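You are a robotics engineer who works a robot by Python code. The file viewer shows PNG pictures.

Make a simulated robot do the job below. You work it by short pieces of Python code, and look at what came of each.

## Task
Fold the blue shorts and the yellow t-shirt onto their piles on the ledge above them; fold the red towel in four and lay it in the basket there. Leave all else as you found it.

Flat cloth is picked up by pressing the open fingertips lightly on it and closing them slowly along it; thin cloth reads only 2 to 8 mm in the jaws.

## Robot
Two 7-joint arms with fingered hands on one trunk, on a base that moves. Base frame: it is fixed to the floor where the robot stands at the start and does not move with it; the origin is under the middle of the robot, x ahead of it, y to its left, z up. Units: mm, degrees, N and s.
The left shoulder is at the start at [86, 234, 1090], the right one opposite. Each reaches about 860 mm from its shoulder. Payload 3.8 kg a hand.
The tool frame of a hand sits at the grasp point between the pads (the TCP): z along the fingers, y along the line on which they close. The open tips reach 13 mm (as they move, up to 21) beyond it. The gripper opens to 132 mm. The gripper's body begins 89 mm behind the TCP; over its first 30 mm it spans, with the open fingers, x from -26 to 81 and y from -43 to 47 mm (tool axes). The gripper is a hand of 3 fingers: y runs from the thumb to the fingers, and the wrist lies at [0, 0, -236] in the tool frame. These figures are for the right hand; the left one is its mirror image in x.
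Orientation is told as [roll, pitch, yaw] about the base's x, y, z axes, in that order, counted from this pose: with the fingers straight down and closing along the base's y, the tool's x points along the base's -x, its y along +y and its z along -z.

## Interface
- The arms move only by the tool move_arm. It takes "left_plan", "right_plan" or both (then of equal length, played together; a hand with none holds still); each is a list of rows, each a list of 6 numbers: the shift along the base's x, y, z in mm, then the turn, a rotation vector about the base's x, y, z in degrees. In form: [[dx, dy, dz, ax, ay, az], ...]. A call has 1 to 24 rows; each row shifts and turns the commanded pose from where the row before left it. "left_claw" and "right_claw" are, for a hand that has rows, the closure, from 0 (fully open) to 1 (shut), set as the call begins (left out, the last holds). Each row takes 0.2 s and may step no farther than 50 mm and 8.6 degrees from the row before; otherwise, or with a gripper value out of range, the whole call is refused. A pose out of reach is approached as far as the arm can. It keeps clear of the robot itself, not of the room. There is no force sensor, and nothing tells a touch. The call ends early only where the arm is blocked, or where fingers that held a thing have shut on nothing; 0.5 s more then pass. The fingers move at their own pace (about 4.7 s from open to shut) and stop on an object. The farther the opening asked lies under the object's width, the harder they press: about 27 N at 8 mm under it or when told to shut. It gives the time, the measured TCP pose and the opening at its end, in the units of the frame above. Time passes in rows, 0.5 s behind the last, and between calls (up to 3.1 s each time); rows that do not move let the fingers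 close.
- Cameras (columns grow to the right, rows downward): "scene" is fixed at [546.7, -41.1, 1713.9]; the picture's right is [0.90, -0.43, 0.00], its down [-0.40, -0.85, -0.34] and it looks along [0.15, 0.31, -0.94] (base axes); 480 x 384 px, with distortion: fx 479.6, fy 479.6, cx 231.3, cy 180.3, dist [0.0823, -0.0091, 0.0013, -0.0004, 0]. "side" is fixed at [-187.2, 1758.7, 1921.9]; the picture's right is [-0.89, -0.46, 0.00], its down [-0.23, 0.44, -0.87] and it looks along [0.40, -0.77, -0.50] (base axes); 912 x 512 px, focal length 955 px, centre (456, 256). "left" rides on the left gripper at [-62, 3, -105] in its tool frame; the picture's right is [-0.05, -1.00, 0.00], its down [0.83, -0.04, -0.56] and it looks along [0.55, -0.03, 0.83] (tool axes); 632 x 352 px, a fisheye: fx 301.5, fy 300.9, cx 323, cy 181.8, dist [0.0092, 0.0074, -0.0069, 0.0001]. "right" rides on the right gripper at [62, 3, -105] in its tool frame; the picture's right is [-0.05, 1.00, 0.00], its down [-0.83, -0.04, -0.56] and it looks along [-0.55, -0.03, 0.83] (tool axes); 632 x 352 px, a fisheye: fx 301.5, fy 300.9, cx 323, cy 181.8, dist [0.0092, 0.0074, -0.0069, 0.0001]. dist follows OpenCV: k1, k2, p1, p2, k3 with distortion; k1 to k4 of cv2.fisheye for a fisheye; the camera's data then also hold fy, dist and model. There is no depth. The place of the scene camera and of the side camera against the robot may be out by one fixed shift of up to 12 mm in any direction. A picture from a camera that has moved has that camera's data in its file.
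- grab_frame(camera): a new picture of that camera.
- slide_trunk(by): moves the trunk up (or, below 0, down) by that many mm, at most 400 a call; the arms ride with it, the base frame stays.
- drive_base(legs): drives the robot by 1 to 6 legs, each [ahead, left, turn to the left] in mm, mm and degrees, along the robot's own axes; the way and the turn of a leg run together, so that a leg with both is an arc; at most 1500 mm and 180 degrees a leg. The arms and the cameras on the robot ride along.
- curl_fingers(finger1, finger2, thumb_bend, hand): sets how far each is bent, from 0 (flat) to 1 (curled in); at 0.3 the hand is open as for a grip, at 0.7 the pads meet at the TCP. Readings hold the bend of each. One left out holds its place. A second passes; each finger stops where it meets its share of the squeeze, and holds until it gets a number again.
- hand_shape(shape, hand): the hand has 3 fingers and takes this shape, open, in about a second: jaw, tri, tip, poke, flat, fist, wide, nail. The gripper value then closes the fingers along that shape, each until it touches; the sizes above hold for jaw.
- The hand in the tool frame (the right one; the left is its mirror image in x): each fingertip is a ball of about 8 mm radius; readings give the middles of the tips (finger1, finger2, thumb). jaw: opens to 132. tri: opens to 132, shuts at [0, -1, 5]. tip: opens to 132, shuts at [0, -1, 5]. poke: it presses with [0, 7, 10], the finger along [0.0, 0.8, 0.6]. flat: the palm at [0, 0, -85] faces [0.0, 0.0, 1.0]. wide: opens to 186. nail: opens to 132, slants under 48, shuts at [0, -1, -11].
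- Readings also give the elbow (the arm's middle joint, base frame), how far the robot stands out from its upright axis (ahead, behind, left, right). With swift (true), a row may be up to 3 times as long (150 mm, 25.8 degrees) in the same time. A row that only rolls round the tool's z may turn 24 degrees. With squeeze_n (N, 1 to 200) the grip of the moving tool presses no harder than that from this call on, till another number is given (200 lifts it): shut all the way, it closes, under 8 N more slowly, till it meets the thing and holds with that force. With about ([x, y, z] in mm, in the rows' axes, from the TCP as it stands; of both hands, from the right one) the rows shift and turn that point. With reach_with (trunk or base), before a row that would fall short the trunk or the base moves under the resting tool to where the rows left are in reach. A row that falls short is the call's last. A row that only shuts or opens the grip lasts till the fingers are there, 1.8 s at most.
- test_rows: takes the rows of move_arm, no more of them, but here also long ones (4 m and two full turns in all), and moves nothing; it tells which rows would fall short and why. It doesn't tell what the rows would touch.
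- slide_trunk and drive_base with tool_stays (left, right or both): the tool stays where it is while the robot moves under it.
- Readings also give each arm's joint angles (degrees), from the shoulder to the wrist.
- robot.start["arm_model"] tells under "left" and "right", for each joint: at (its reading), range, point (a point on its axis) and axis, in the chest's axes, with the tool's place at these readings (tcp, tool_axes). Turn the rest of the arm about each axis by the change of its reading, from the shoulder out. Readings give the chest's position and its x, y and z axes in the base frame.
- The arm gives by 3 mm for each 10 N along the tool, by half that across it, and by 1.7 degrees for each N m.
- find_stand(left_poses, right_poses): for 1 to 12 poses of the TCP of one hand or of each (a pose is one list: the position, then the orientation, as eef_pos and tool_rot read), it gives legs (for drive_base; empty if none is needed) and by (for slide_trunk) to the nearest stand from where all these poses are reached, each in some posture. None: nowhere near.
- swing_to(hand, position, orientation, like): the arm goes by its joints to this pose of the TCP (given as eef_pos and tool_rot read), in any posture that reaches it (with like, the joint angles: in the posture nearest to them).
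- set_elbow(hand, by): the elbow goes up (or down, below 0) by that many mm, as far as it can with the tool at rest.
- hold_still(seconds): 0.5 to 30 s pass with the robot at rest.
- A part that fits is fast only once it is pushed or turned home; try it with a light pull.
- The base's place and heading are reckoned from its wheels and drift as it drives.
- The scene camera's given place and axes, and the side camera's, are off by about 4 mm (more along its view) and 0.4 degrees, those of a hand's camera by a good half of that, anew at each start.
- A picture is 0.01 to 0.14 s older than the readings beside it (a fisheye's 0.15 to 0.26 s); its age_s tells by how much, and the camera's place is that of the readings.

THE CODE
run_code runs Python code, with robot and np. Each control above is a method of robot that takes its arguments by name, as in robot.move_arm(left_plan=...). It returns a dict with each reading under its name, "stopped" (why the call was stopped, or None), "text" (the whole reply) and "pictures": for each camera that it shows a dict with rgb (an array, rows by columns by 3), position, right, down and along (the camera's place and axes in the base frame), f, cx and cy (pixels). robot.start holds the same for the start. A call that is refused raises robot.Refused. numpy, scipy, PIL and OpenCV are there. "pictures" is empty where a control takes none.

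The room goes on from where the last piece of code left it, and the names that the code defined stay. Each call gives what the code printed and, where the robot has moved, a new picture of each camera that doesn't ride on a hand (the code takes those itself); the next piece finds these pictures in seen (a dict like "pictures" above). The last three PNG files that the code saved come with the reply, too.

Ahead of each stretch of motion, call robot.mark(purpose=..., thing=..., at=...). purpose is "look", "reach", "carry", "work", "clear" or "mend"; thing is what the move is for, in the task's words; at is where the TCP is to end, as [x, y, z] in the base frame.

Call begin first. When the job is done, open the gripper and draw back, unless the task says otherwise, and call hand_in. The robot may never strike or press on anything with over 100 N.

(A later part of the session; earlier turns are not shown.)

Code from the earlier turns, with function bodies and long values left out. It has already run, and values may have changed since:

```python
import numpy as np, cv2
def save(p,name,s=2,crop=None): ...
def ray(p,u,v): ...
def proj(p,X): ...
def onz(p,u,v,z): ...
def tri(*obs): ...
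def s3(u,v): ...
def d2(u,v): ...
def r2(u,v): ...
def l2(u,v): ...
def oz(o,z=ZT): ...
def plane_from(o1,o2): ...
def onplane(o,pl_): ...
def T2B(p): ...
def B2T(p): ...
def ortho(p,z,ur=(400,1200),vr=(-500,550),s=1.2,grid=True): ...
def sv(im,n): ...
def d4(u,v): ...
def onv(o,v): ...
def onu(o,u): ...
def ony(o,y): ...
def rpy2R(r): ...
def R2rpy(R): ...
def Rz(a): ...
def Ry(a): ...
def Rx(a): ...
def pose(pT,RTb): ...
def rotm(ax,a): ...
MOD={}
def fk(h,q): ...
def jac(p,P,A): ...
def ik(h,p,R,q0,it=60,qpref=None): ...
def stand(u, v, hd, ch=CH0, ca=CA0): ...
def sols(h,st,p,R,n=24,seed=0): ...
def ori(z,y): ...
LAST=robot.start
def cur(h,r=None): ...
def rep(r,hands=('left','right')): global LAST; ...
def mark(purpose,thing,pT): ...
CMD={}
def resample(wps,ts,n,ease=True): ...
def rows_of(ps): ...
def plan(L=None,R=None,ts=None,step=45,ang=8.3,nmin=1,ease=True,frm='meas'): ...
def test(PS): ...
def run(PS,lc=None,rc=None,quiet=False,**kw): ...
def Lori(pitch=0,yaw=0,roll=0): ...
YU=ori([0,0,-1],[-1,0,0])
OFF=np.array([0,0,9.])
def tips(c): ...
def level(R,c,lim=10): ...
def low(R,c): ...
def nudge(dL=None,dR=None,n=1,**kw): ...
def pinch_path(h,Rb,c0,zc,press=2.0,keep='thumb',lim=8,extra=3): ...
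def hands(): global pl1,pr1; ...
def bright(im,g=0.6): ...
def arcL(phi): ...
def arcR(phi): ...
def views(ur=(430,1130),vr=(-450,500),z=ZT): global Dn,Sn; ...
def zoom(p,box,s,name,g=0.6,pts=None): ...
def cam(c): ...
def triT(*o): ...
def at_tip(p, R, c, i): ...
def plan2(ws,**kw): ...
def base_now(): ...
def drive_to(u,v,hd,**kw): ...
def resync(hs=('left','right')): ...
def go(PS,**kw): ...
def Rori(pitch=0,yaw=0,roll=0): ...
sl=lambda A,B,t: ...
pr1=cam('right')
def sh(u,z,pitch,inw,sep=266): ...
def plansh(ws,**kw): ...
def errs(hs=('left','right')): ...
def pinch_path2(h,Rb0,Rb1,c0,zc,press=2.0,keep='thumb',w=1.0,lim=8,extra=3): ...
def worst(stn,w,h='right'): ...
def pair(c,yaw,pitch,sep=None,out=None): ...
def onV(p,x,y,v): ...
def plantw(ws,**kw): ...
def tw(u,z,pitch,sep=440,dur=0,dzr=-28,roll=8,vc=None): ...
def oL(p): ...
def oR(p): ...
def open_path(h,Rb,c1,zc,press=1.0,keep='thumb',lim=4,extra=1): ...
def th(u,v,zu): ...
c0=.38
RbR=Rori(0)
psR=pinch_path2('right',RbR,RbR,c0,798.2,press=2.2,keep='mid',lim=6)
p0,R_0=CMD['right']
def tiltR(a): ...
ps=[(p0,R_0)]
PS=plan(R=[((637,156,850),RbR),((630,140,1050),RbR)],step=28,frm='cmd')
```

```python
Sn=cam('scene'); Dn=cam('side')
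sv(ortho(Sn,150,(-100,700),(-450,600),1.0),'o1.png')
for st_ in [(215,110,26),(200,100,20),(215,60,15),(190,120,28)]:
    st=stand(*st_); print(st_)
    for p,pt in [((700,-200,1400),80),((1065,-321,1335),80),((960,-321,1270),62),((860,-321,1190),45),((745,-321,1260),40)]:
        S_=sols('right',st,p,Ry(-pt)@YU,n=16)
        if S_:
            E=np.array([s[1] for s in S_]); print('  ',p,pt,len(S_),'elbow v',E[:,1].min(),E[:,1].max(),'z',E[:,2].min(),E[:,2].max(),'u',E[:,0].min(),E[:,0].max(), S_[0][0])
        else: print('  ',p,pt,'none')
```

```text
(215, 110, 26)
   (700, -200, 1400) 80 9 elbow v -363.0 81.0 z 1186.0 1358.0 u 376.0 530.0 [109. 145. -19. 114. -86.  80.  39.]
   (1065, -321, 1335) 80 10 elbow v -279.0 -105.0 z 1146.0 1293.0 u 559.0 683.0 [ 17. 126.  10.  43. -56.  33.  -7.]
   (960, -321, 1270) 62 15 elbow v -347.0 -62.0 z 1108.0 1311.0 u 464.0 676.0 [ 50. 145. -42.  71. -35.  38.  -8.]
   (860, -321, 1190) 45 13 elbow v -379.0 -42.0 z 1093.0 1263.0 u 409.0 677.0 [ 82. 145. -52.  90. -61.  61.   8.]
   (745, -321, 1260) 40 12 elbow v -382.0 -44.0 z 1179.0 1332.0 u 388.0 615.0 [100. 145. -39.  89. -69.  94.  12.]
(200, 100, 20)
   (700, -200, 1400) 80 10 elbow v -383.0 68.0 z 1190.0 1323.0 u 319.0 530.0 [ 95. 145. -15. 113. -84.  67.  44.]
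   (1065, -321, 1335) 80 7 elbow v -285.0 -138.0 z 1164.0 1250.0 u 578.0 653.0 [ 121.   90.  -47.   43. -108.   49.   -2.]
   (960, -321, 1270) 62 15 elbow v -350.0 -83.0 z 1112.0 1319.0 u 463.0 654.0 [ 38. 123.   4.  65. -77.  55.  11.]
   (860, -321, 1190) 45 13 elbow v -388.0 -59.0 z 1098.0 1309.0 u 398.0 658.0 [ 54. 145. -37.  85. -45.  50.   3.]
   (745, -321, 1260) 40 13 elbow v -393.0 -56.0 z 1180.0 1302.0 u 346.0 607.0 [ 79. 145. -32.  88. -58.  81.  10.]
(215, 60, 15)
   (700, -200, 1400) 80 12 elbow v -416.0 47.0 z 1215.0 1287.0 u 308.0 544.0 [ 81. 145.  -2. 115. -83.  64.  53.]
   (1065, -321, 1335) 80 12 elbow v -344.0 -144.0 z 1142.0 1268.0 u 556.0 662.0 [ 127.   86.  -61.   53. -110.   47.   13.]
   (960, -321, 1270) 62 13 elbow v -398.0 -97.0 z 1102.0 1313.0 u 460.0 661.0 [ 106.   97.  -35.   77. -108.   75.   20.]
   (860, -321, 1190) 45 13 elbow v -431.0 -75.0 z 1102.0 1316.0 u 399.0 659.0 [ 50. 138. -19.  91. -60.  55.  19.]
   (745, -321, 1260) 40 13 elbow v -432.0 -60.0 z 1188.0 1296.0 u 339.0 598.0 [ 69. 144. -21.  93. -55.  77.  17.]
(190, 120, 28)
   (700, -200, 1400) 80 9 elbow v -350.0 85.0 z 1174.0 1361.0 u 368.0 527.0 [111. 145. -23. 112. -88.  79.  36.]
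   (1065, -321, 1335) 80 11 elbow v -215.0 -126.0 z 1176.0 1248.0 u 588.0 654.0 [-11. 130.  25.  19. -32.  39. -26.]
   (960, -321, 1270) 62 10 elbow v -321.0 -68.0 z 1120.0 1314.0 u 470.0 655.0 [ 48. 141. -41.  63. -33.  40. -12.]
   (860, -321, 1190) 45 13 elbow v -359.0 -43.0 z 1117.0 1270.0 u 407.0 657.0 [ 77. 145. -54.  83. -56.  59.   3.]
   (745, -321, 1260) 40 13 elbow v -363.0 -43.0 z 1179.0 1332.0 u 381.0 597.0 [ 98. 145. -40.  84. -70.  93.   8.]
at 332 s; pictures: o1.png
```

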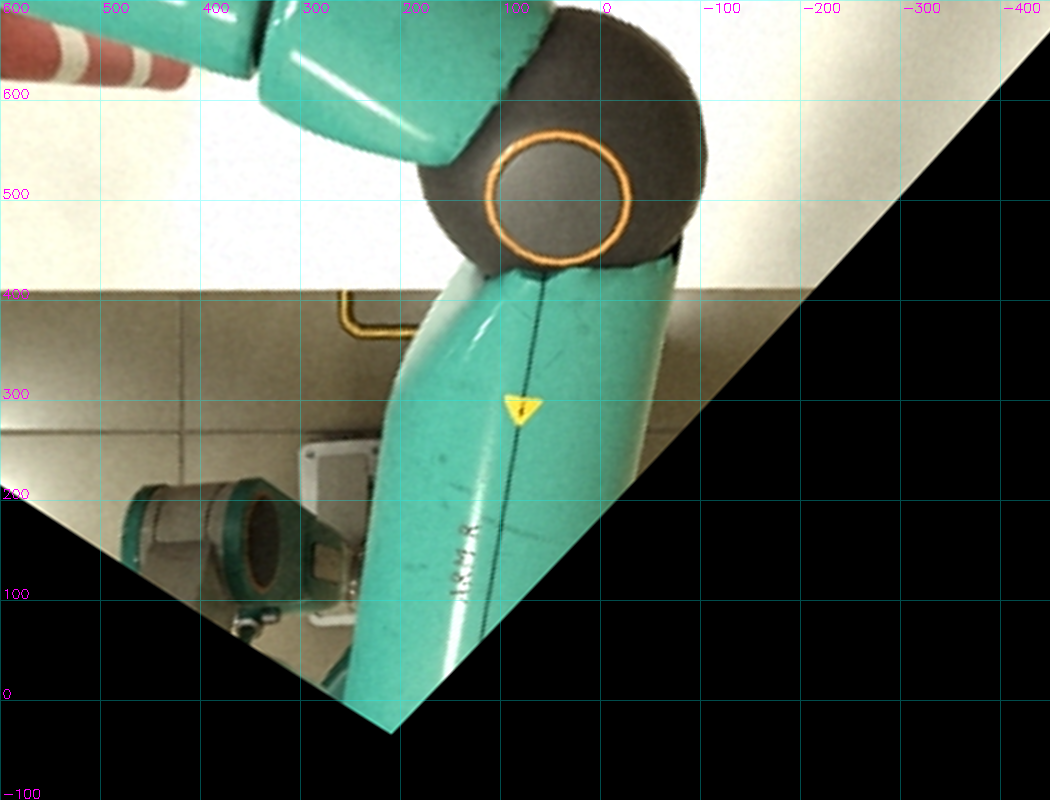

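```python
mark('carry','red towel',(860,-321,1190))
r=drive_to(210,108,26,tool_stays='right')
print(r['stopped'])
```

```text
left T [545.9 505.7 969.2] z [0.41, -0.25, -0.88] y [-0.82, -0.52, -0.24] open 42.6 elbow [ 171.  675. 1156.] q [95, 96, -55, 123, -72, 64, 55]
right T [ 630.7  139.6 1048.5] z [-0.0, -0.01, -1.0] y [-0.0, -1.0, 0.01] open 14.6 elbow [ 678. -147. 1220.] q [130, 74, -68, 119, -61, 100, 15]
t 336.1 base [176.8, 165.2, 43.0] chest [197.8, 192.7, 1078.5]
base T [217.7 105.5  25.8]
None
at 336 s; pictures: scene, side
```

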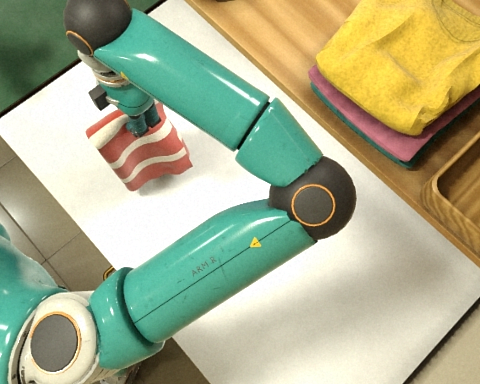

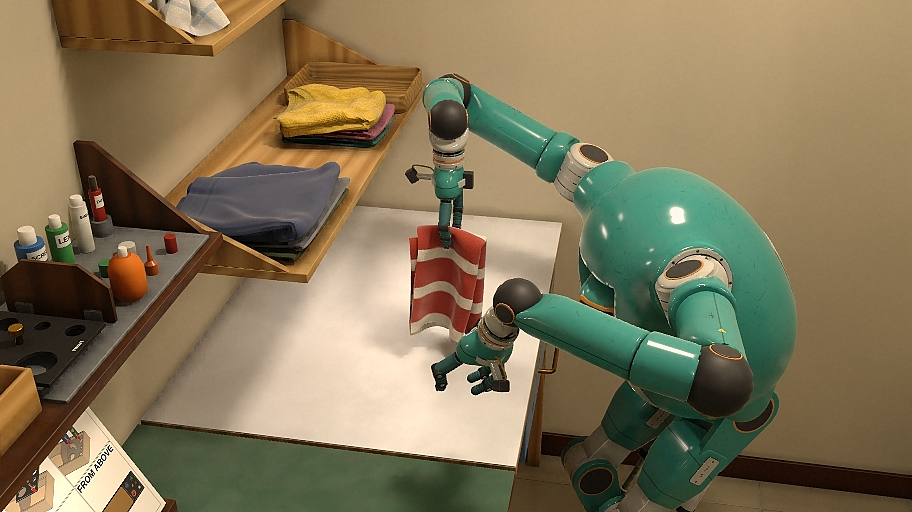

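```python
Sn=cam('scene'); Dn=cam('side'); hands()
zoom(Dn,(390,190,530,360),6,'z1.png')
for xy in [(411,334),(437,328),(455,342),(480,325),(410,238),(487,239),(420,226)]:
    print(xy,np.round(onV(Dn,*xy,155),0))
RA=Rz(-45)@Rori(0); 
WB=[((690,10,1175),Ry(-20)@Rz(-50)@Rori(0)),((730,-165,1325),Ry(-55)@YU),((775,-300,1405),Ry(-78)@YU)]
print(np.round(Rz(-90)@Rori(0),2),np.round(YU,2))
PS=plan(R=WB,step=40,ang=7,frm='cmd'); test(PS)
```

```text
(411, 334) [708. 155. 816.]
(437, 328) [654. 155. 837.]
(455, 342) [617. 155. 807.]
(480, 325) [566. 155. 855.]
(410, 238) [ 705.  155. 1040.]
(487, 239) [ 555.  155. 1052.]
(420, 226) [ 685.  155. 1068.]
[[ 0. -1.  0.]
 [-1. -0.  0.]
 [ 0.  0. -1.]] [[-0. -1.  0.]
 [-1.  0.  0.]
 [-0.  0. -1.]]
25 rows: right hand would fall short: row 13, 14, 15, 16, 17, 18, 19, 20, 21, 22 (row 13: joint 1, 6 at its end (1 is at the shoulder); short by 37.0 mm and 9.0 degrees; another posture of the arm reaches the last pose; with reach_with the robot looks for a place from which the rows are in reach)
at 338 s; pictures: scene, side, hands.png, z1.png
```

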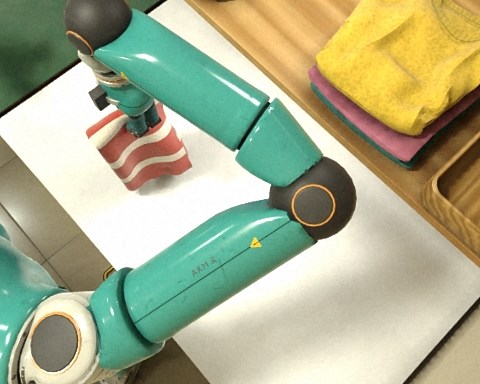

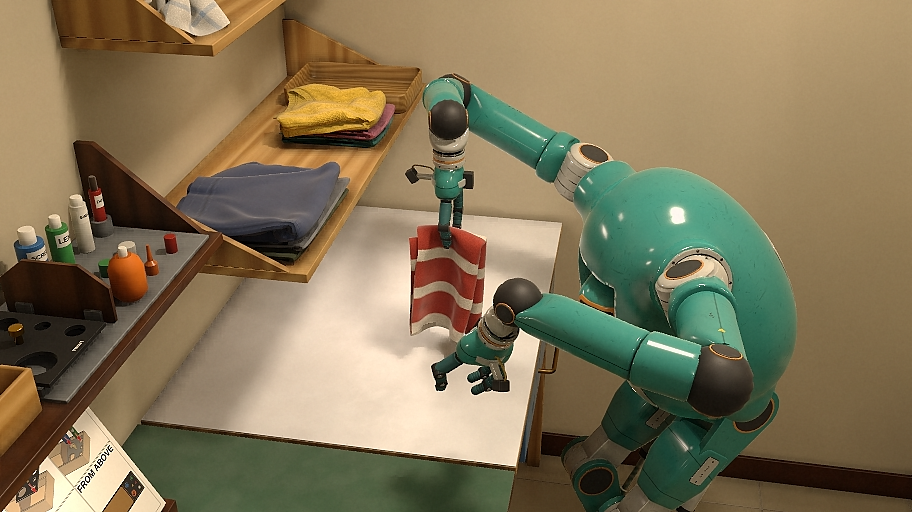

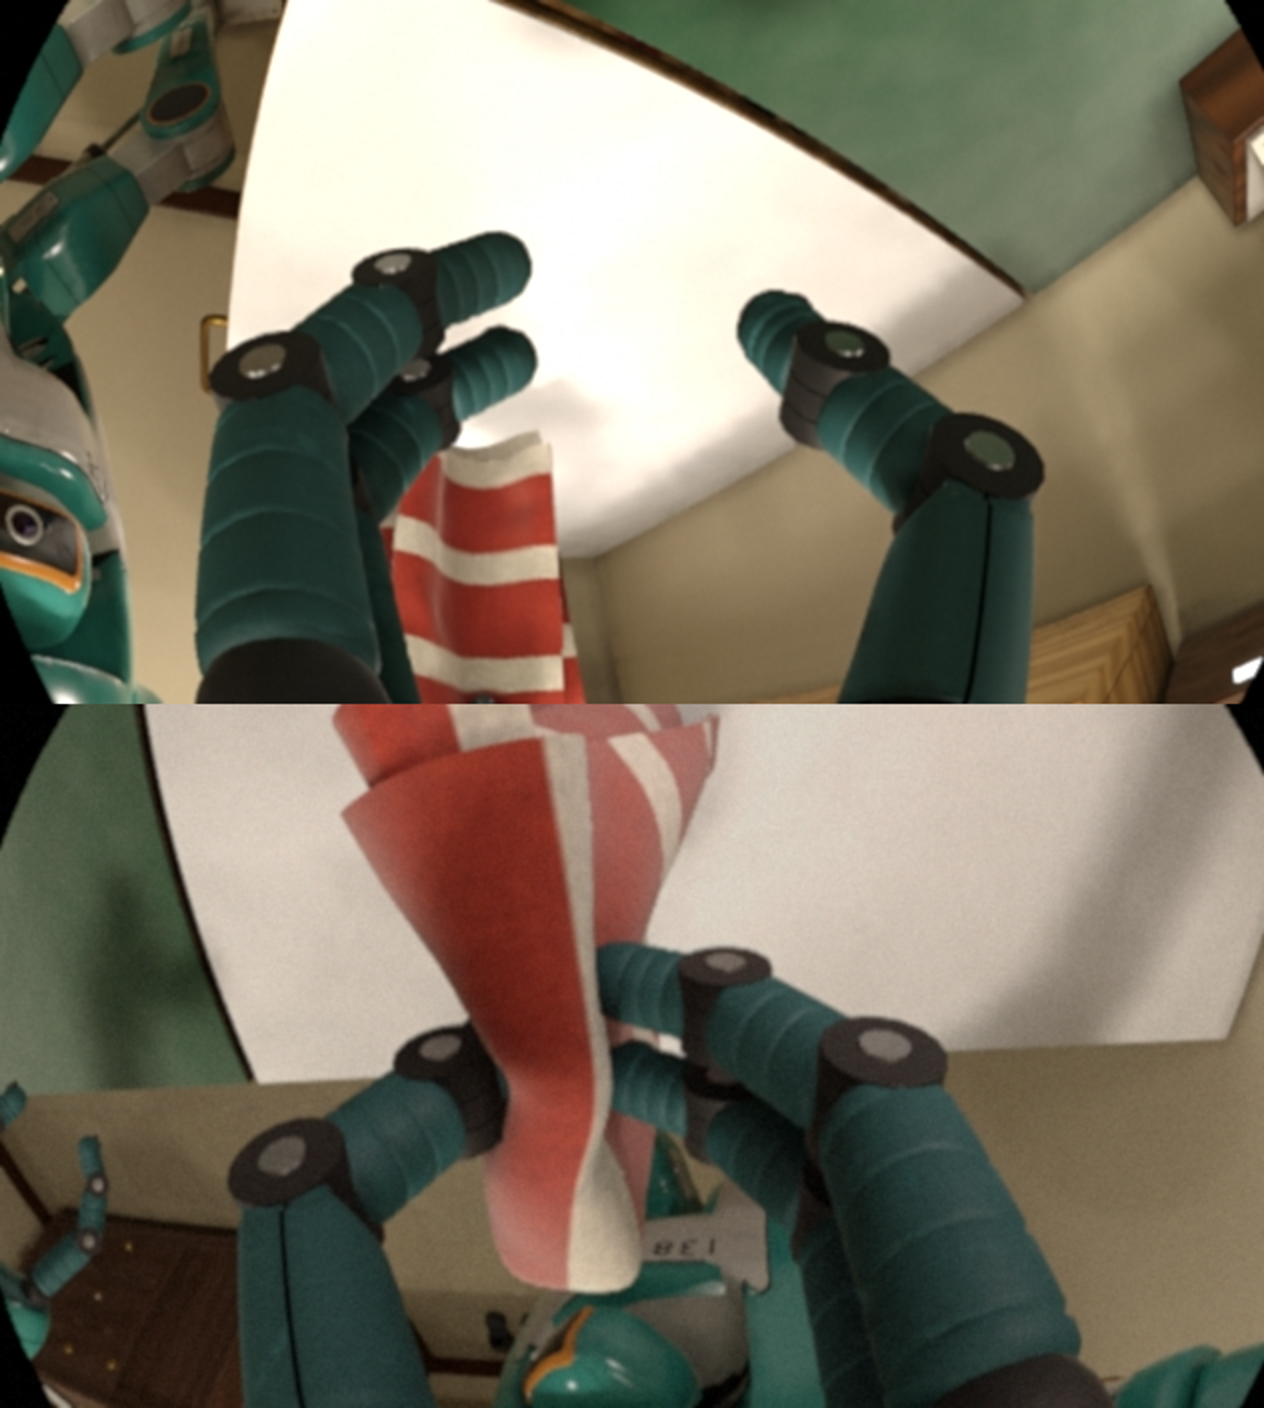

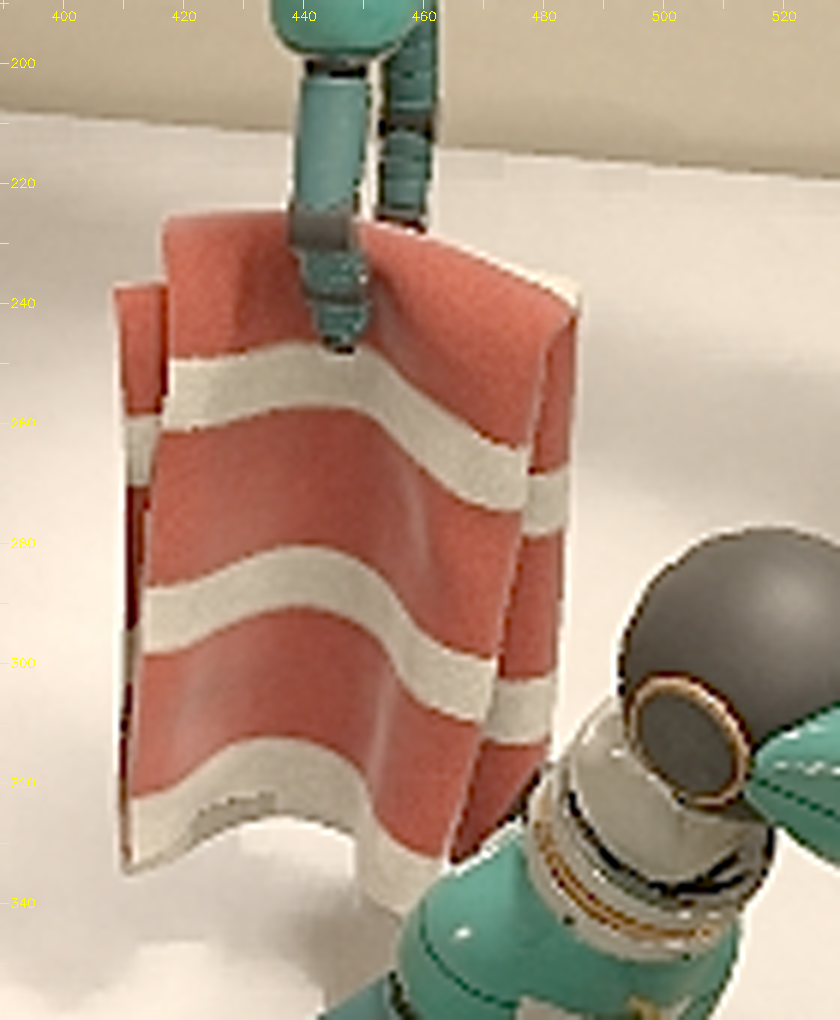

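```python
def H(yaw,pitch): return Rz(yaw)@Ry(-pitch)@YU
cands={
'a':[((680,60,1150),H(65,40)),((720,-100,1300),H(35,72)),((790,-300,1415),H(0,82))],
'b':[((680,40,1130),H(60,45)),((725,-130,1290),H(30,75)),((800,-300,1415),H(0,82))],
'c':[((690,20,1120),H(55,40)),((735,-170,1280),H(25,70)),((800,-305,1415),H(0,82))],
}
for k,w in cands.items():
    print(k); PS=plan(R=w,step=42,ang=7.5,frm='cmd'); test(PS)
print(MOD['right']['rng'])
```

```text
a
23 rows: every row is in reach
b
26 rows: every row is in reach
c
25 rows: every row is in reach
[[ -66.  170.]
 [ -23.  147.]
 [-147.  147.]
 [   2.  144.]
 [-164.  164.]
 [-115.  115.]
 [-172.  172.]]
at 338 s; pictures: scene, side
```

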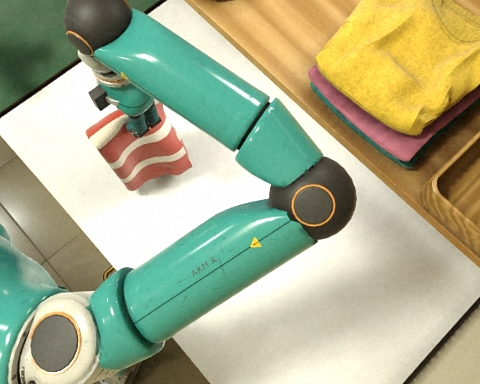

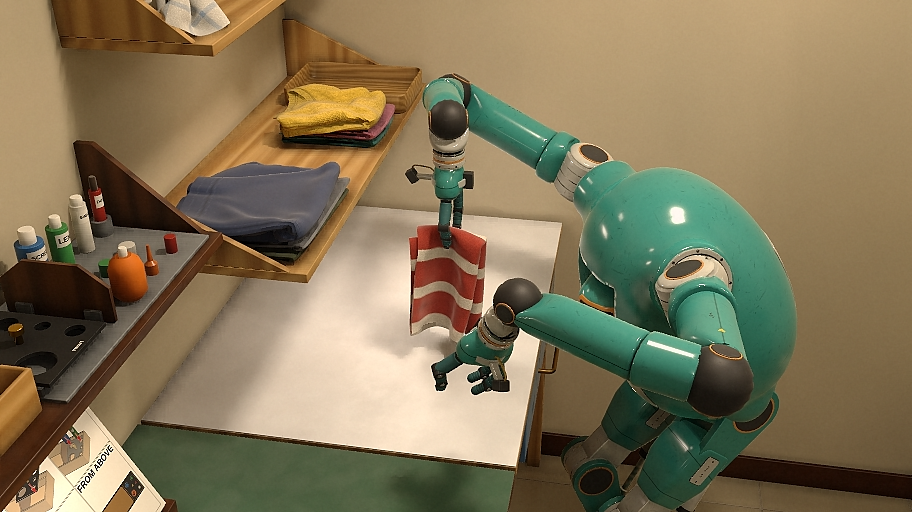

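```python
w=[((675,60,1150),H(65,40)),((705,-100,1310),H(35,72)),((750,-250,1400),H(12,80)),((810,-315,1410),H(0,82))]
PS=plan(R=w,step=44,ang=7.8,frm='cmd')
r=go(PS)
hands()
```

```text
23 rows: every row is in reach
right T [ 809.8 -316.  1410.7] z [0.99, -0.0, -0.14] y [-0.14, -0.0, -0.99] open 14.3 elbow [ 448. -373. 1180.] q [127, 133, -42, 94, -98, 73, 17]
t 343.3 base [176.7, 165.2, 43.0] chest [197.9, 192.4, 1078.3]
at 344 s; pictures: scene, side, hands.png
```

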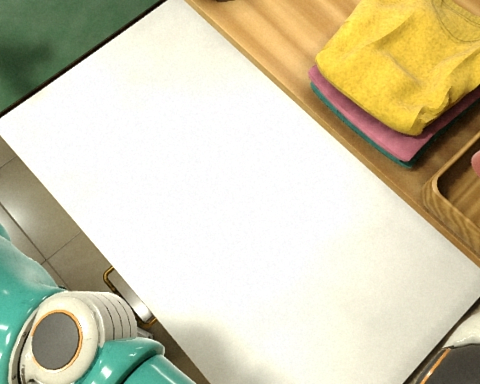

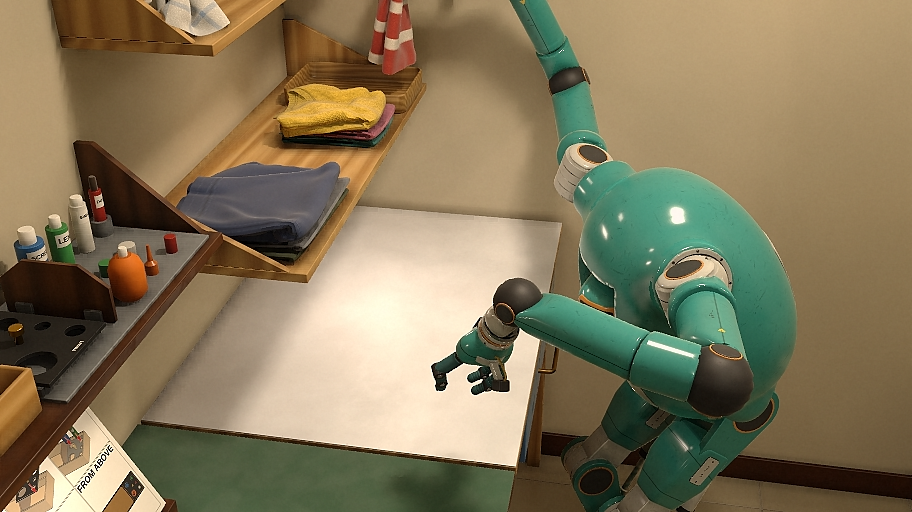

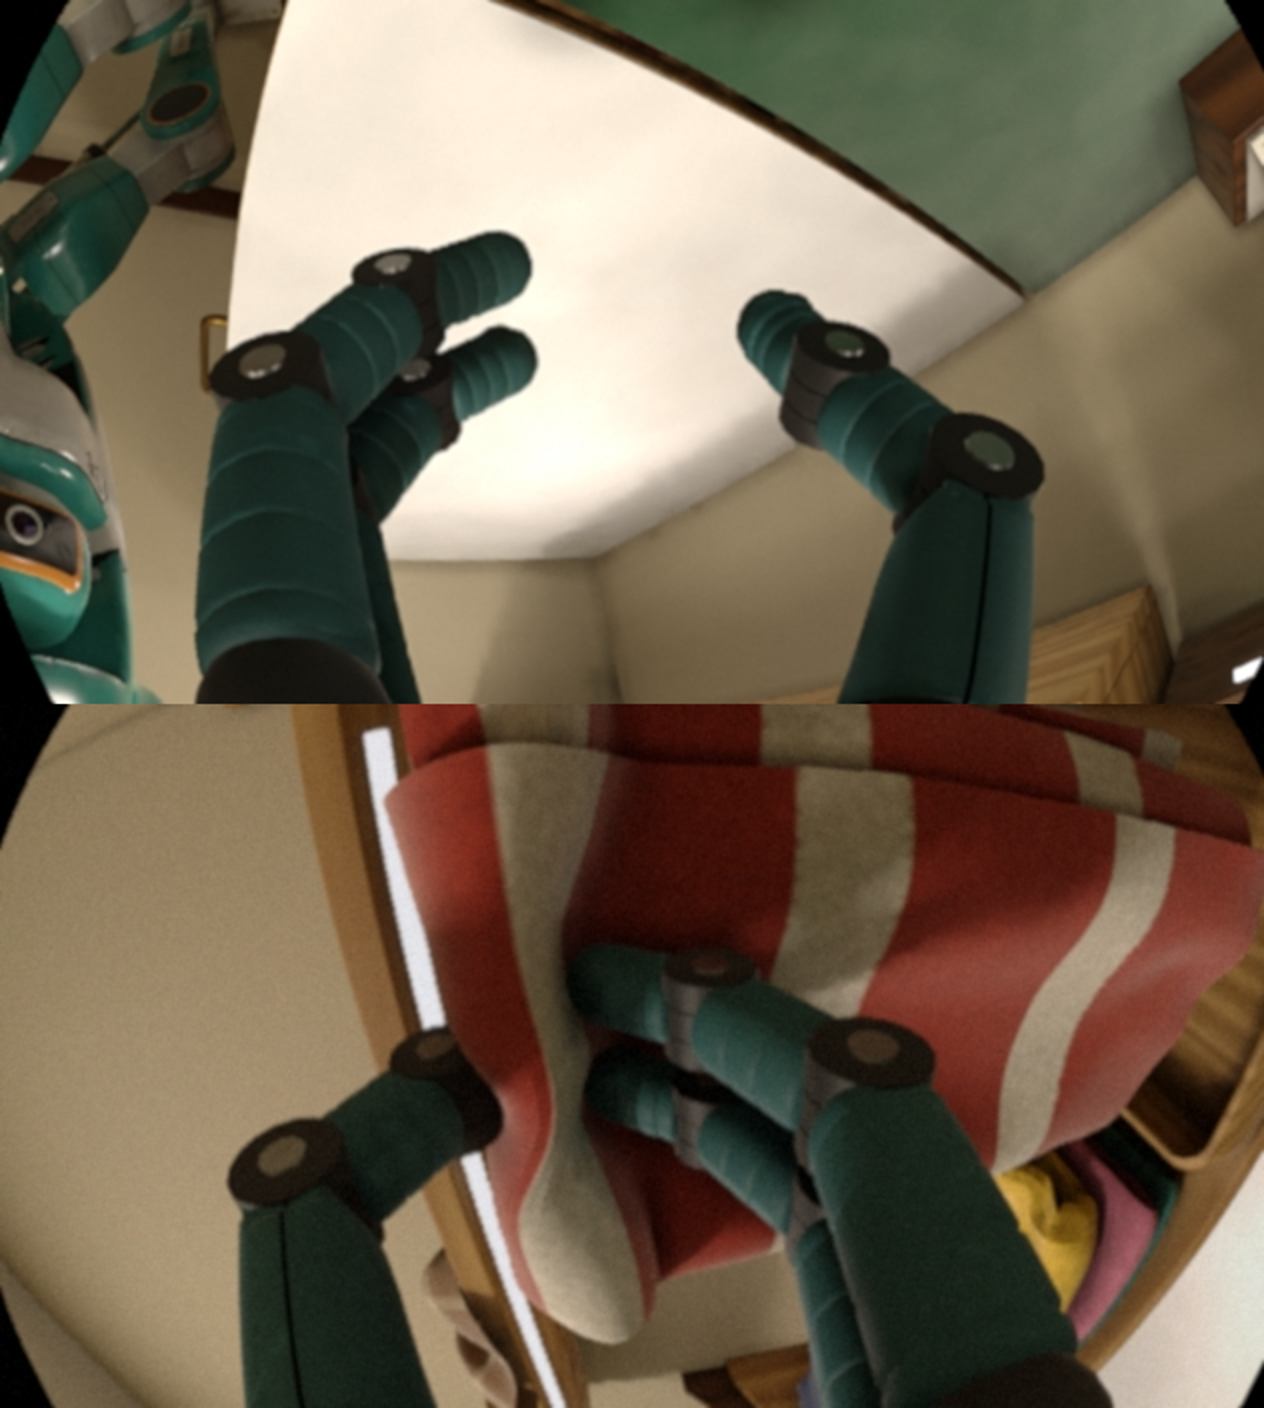

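```python
Dn=cam('side'); Sn=cam('scene')
bk=[(808,-425,1183),(808,-218,1183),(1090,-218,1183),(1090,-425,1183),(1075,-415,1147),(825,-415,1147)]
zoom(Dn,(270,0,450,150),6,'z1.png',pts=bk)
print([np.round(proj(Dn,np.array(b,float)),0) for b in bk])
for v in (-240,-320,-400):
    print(v,[np.round(onV(Dn,*xy,v),0).tolist() for xy in [(368,62),(380,65),(385,73),(417,62)]])
print([np.round(proj(pr1,np.array(b,float))*2+[0,704],0) for b in bk+[(910,-320,1490),(910,-430,1490),(910,0,1490),(950,-320,1490),(950,0,1490)]])
print(pr1['position'] if 'position' in pr1 else pr1.keys())
```

```text
[array([499.,  43.]), array([463.,  67.]), array([362.,  50.]), array([404.,  29.]), array([407.,  44.]), array([491.,  57.])]
-240 [[883.0, -240.0, 1251.0], [856.0, -240.0, 1246.0], [845.0, -240.0, 1228.0], [772.0, -240.0, 1258.0]]
-320 [[905.0, -320.0, 1224.0], [877.0, -320.0, 1219.0], [866.0, -320.0, 1200.0], [790.0, -320.0, 1231.0]]
-400 [[927.0, -400.0, 1197.0], [898.0, -400.0, 1191.0], [887.0, -400.0, 1172.0], [808.0, -400.0, 1204.0]]
[array([1245.,  505.]), array([1525.,  739.]), array([1021.,  477.]), array([1014.,  230.]), array([1083.,  264.]), array([1326.,  480.]), array([258., 196.]), array([379., 260.]), array([ 394., 1094.]), array([284., 187.]), array([ 407., 1010.])]
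[ 785.9 -151.3 1422.5]
at 347 s; pictures: z1.png
```

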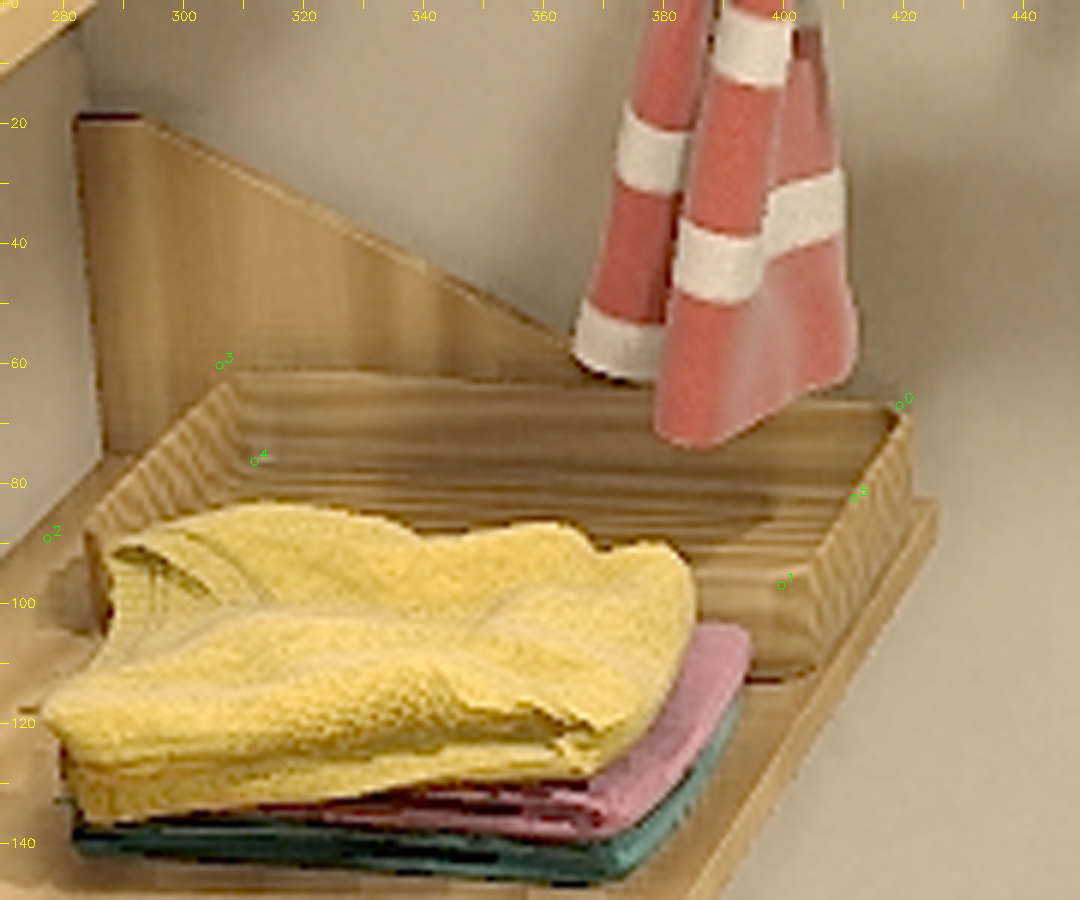

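```python
def rayT(p,x,y):
    a=onV(p,x,y,0.); b=onV(p,x,y,-100.); return a,b
def onU(p,x,y,u):
    a,b=rayT(p,x,y); t=(u-a[0])/(b[0]-a[0]); return a+t*(b-a)
f=lambda x,y:(x/2,(y-704)/2)
for nm,xy in [('top edge',(292,706)),('top edge',(345,950)),('lower edge',(340,706)),('lower edge',(375,920)),('lower edge',(490,1300)),('led',(363,735)),('led',(390,730)),('led',(440,1020)),('led',(560,1395)),('under back',(582,1400))]:
    print(nm,[np.round(onU(pr1,*f(*xy),u),0).tolist() for u in (910,930,950,1150)])
print('cam',B2T(np.array(pr1['position']))+OFF)
for xy in [(283,1157),(438,1047),(707,965),(870,1048)]:
    for v in (-316,-326,-336): print(xy,np.round(onV(pr1,*f(*xy),v),0),end=' ')
    print()
for xy in [(212,55),(213,43),(62,46)]: print(xy,[np.round(onU(Dn,*xy,u),0).tolist() for u in (900,910,1150)])
zoom(Dn,(40,0,320,100),4,'z1.png')
```

```text
top edge [[910.0, -398.0, 1510.0], [930.0, -400.0, 1519.0], [950.0, -402.0, 1528.0], [1150.0, -422.0, 1613.0]]
top edge [[910.0, -307.0, 1508.0], [930.0, -301.0, 1516.0], [950.0, -294.0, 1525.0], [1150.0, -226.0, 1610.0]]
lower edge [[910.0, -393.0, 1493.0], [930.0, -395.0, 1500.0], [950.0, -397.0, 1507.0], [1150.0, -413.0, 1575.0]]
lower edge [[910.0, -317.0, 1494.0], [930.0, -311.0, 1501.0], [950.0, -305.0, 1508.0], [1150.0, -246.0, 1579.0]]
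lower edge [[910.0, -95.0, 1498.0], [930.0, -67.0, 1506.0], [950.0, -40.0, 1513.0], [1150.0, 234.0, 1584.0]]
led [[910.0, -382.0, 1487.0], [930.0, -382.0, 1494.0], [950.0, -383.0, 1500.0], [1150.0, -388.0, 1562.0]]
led [[910.0, -382.0, 1475.0], [930.0, -382.0, 1480.0], [950.0, -383.0, 1486.0], [1150.0, -387.0, 1539.0]]
led [[910.0, -274.0, 1478.0], [930.0, -263.0, 1483.0], [950.0, -253.0, 1489.0], [1150.0, -152.0, 1545.0]]
led [[910.0, 37.0, 1478.0], [930.0, 78.0, 1483.0], [950.0, 118.0, 1488.0], [1150.0, 527.0, 1541.0]]
under back [[910.0, 48.0, 1464.0], [930.0, 90.0, 1468.0], [950.0, 131.0, 1472.0], [1150.0, 548.0, 1514.0]]
cam [ 706.01 -376.93 1431.5 ]
(283, 1157) [ 783. -316. 1479.] (283, 1157) [ 770. -326. 1470.] (283, 1157) [ 757. -336. 1461.] 
(438, 1047) [ 814. -316. 1454.] (438, 1047) [ 796. -326. 1449.] (438, 1047) [ 778. -336. 1444.] 
(707, 965) [ 839. -316. 1392.] (707, 965) [ 817. -326. 1397.] (707, 965) [ 795. -336. 1402.] 
(870, 1048) [ 795. -316. 1369.] (870, 1048) [ 780. -326. 1378.] (870, 1048) [ 766. -336. 1387.] 
(212, 55) [[900.0, 500.0, 1504.0], [910.0, 479.0, 1497.0], [1150.0, -32.0, 1318.0]]
(213, 43) [[900.0, 500.0, 1518.0], [910.0, 478.0, 1511.0], [1150.0, -43.0, 1339.0]]
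(62, 46) [[900.0, 845.0, 1616.0], [910.0, 830.0, 1611.0], [1150.0, 467.0, 1488.0]]
at 347 s; pictures: z1.png
```

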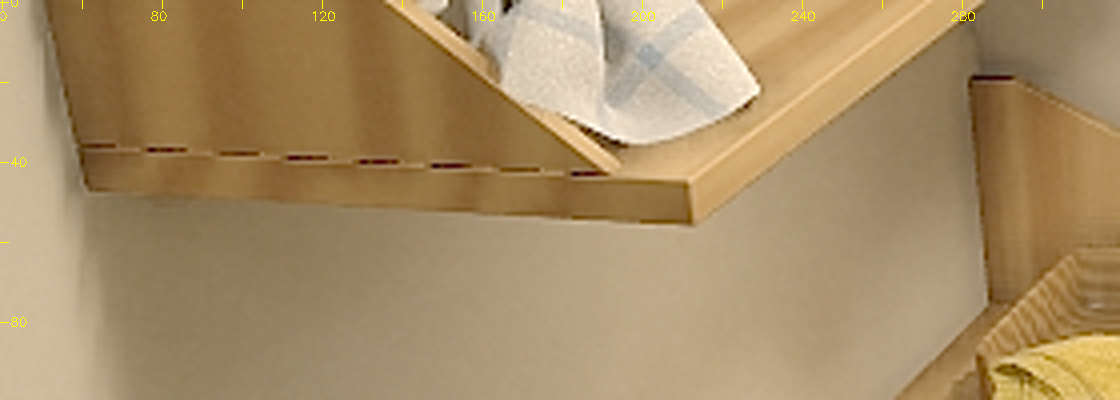

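```python
zoom(Sn,(400,110,480,260),6,'z1.png')
zoom(pr1,(470,0,632,260),4,'z2.png')
```

```text
at 347 s; pictures: z1.png, z2.png
```

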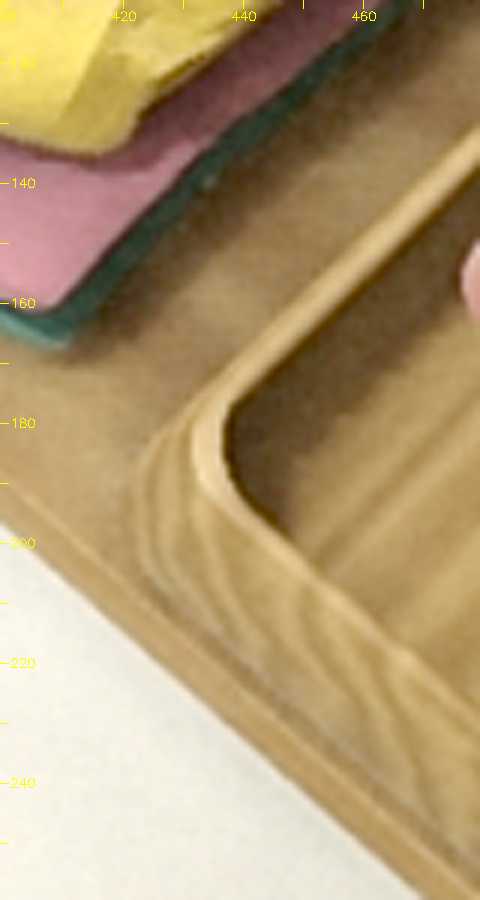

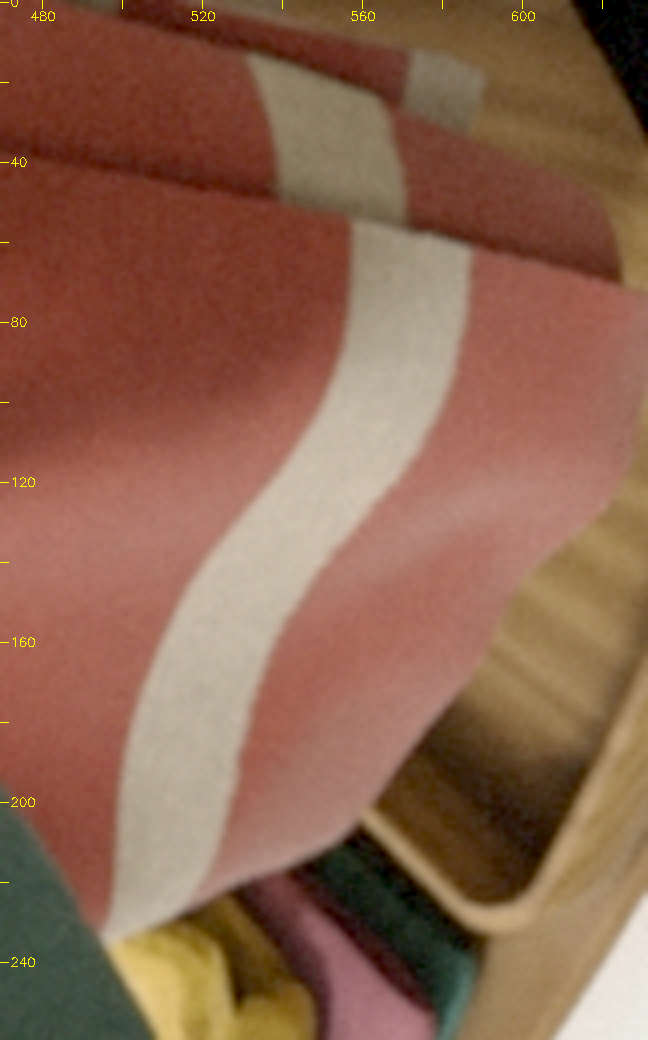

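```python
print('near-left corner',triT((Sn,477,156),(Dn,383,73)),triT((pr1,556,208),(Dn,383,73)),triT((pr1,556,208),(Sn,477,156)))
print('bulge',triT((pr1,625,118),(Dn,411,60)))
print('basket corner',triT((Sn,433,185),(pr1,594,231)),B2T(onz(Sn,433,185,1183)),B2T(onz(pr1,594,231,1183)))
for xy in [(560,205),(632,175),(610,215)]: print(B2T(onz(pr1,*xy,1183)).round())
for xy in [(479,133),(450,207),(479,231)]: print(B2T(onz(Sn,*xy,1183)).round())
for nm,xy in [('far half right',(590,18)),('near inner right',(620,52)),('near outer right',(634,74))]:
    print(nm,[B2T(onz(pr1,*xy,z)).round().tolist() for z in (1200,1215,1240)])
```

```text
near-left corner (array([ 845., -231., 1230.]), [3.1, 3.1]) (array([ 841., -239., 1223.]), [10.2, 10.2]) (array([ 844., -232., 1212.]), [7.3, 7.3])
bulge (array([ 803., -335., 1228.]), [4.8, 4.8])
basket corner (array([ 809., -223., 1176.]), [2.1, 2.1]) [ 807.41 -222.7  1183.  ] [ 803.73 -228.46 1183.  ]
[ 850. -222. 1183.]
[ 795. -291. 1183.]
[ 797. -251. 1183.]
[ 898. -217. 1183.]
[ 801. -252. 1183.]
[ 802. -291. 1183.]
far half right [[861.0, -391.0, 1200.0], [850.0, -390.0, 1215.0], [833.0, -388.0, 1240.0]]
near inner right [[828.0, -373.0, 1200.0], [820.0, -373.0, 1215.0], [806.0, -373.0, 1240.0]]
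near outer right [[813.0, -362.0, 1200.0], [806.0, -363.0, 1215.0], [794.0, -364.0, 1240.0]]
at 347 s; pictures: none, as the robot has not moved
```

```python
V=-325
w=[((880,-322,1393),H(0,87)),((1050,V,1390),H(0,88)),((1072,V,1380),H(0,86)),((1066,V,1354),H(0,83)),((1015,V,1333),H(0,78))]
PS=plan(R=w,step=30,ang=6,frm='cmd',ts=[0,.2,.55,.66,.78,1],nmin=20)
print([np.round(p[0],0).tolist() for p in PS['right']])
r=go(PS)
hands(); Dn=cam('side'); zoom(Dn,(270,0,450,150),6,'z1.png')
```

```text
[[810.0, -315.0, 1410.0], [818.0, -316.0, 1407.0], [828.0, -317.0, 1404.0], [839.0, -319.0, 1400.0], [853.0, -320.0, 1397.0], [868.0, -321.0, 1394.0], [886.0, -322.0, 1393.0], [909.0, -323.0, 1392.0], [936.0, -323.0, 1392.0], [965.0, -324.0, 1392.0], [995.0, -324.0, 1391.0], [1022.0, -325.0, 1391.0], [1043.0, -325.0, 1390.0], [1059.0, -325.0, 1389.0], [1070.0, -325.0, 1383.0], [1072.0, -325.0, 1375.0], [1069.0, -325.0, 1363.0], [1066.0, -325.0, 1353.0], [1060.0, -325.0, 1347.0], [1052.0, -325.0, 1342.0], [1043.0, -325.0, 1338.0], [1033.0, -325.0, 1335.0], [1024.0, -325.0, 1334.0], [1015.0, -325.0, 1333.0]]
23 rows: every row is in reach
right T [1014.4 -324.5 1333. ] z [0.98, 0.0, -0.2] y [-0.2, -0.0, -0.98] open 14.0 elbow [ 547. -329. 1197.] q [118, 114, -58, 67, -99, 51, 8]
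t 352.3 base [176.7, 165.1, 43.0] chest [197.9, 192.4, 1078.4]
at 353 s; pictures: scene, side, hands.png, z1.png
```

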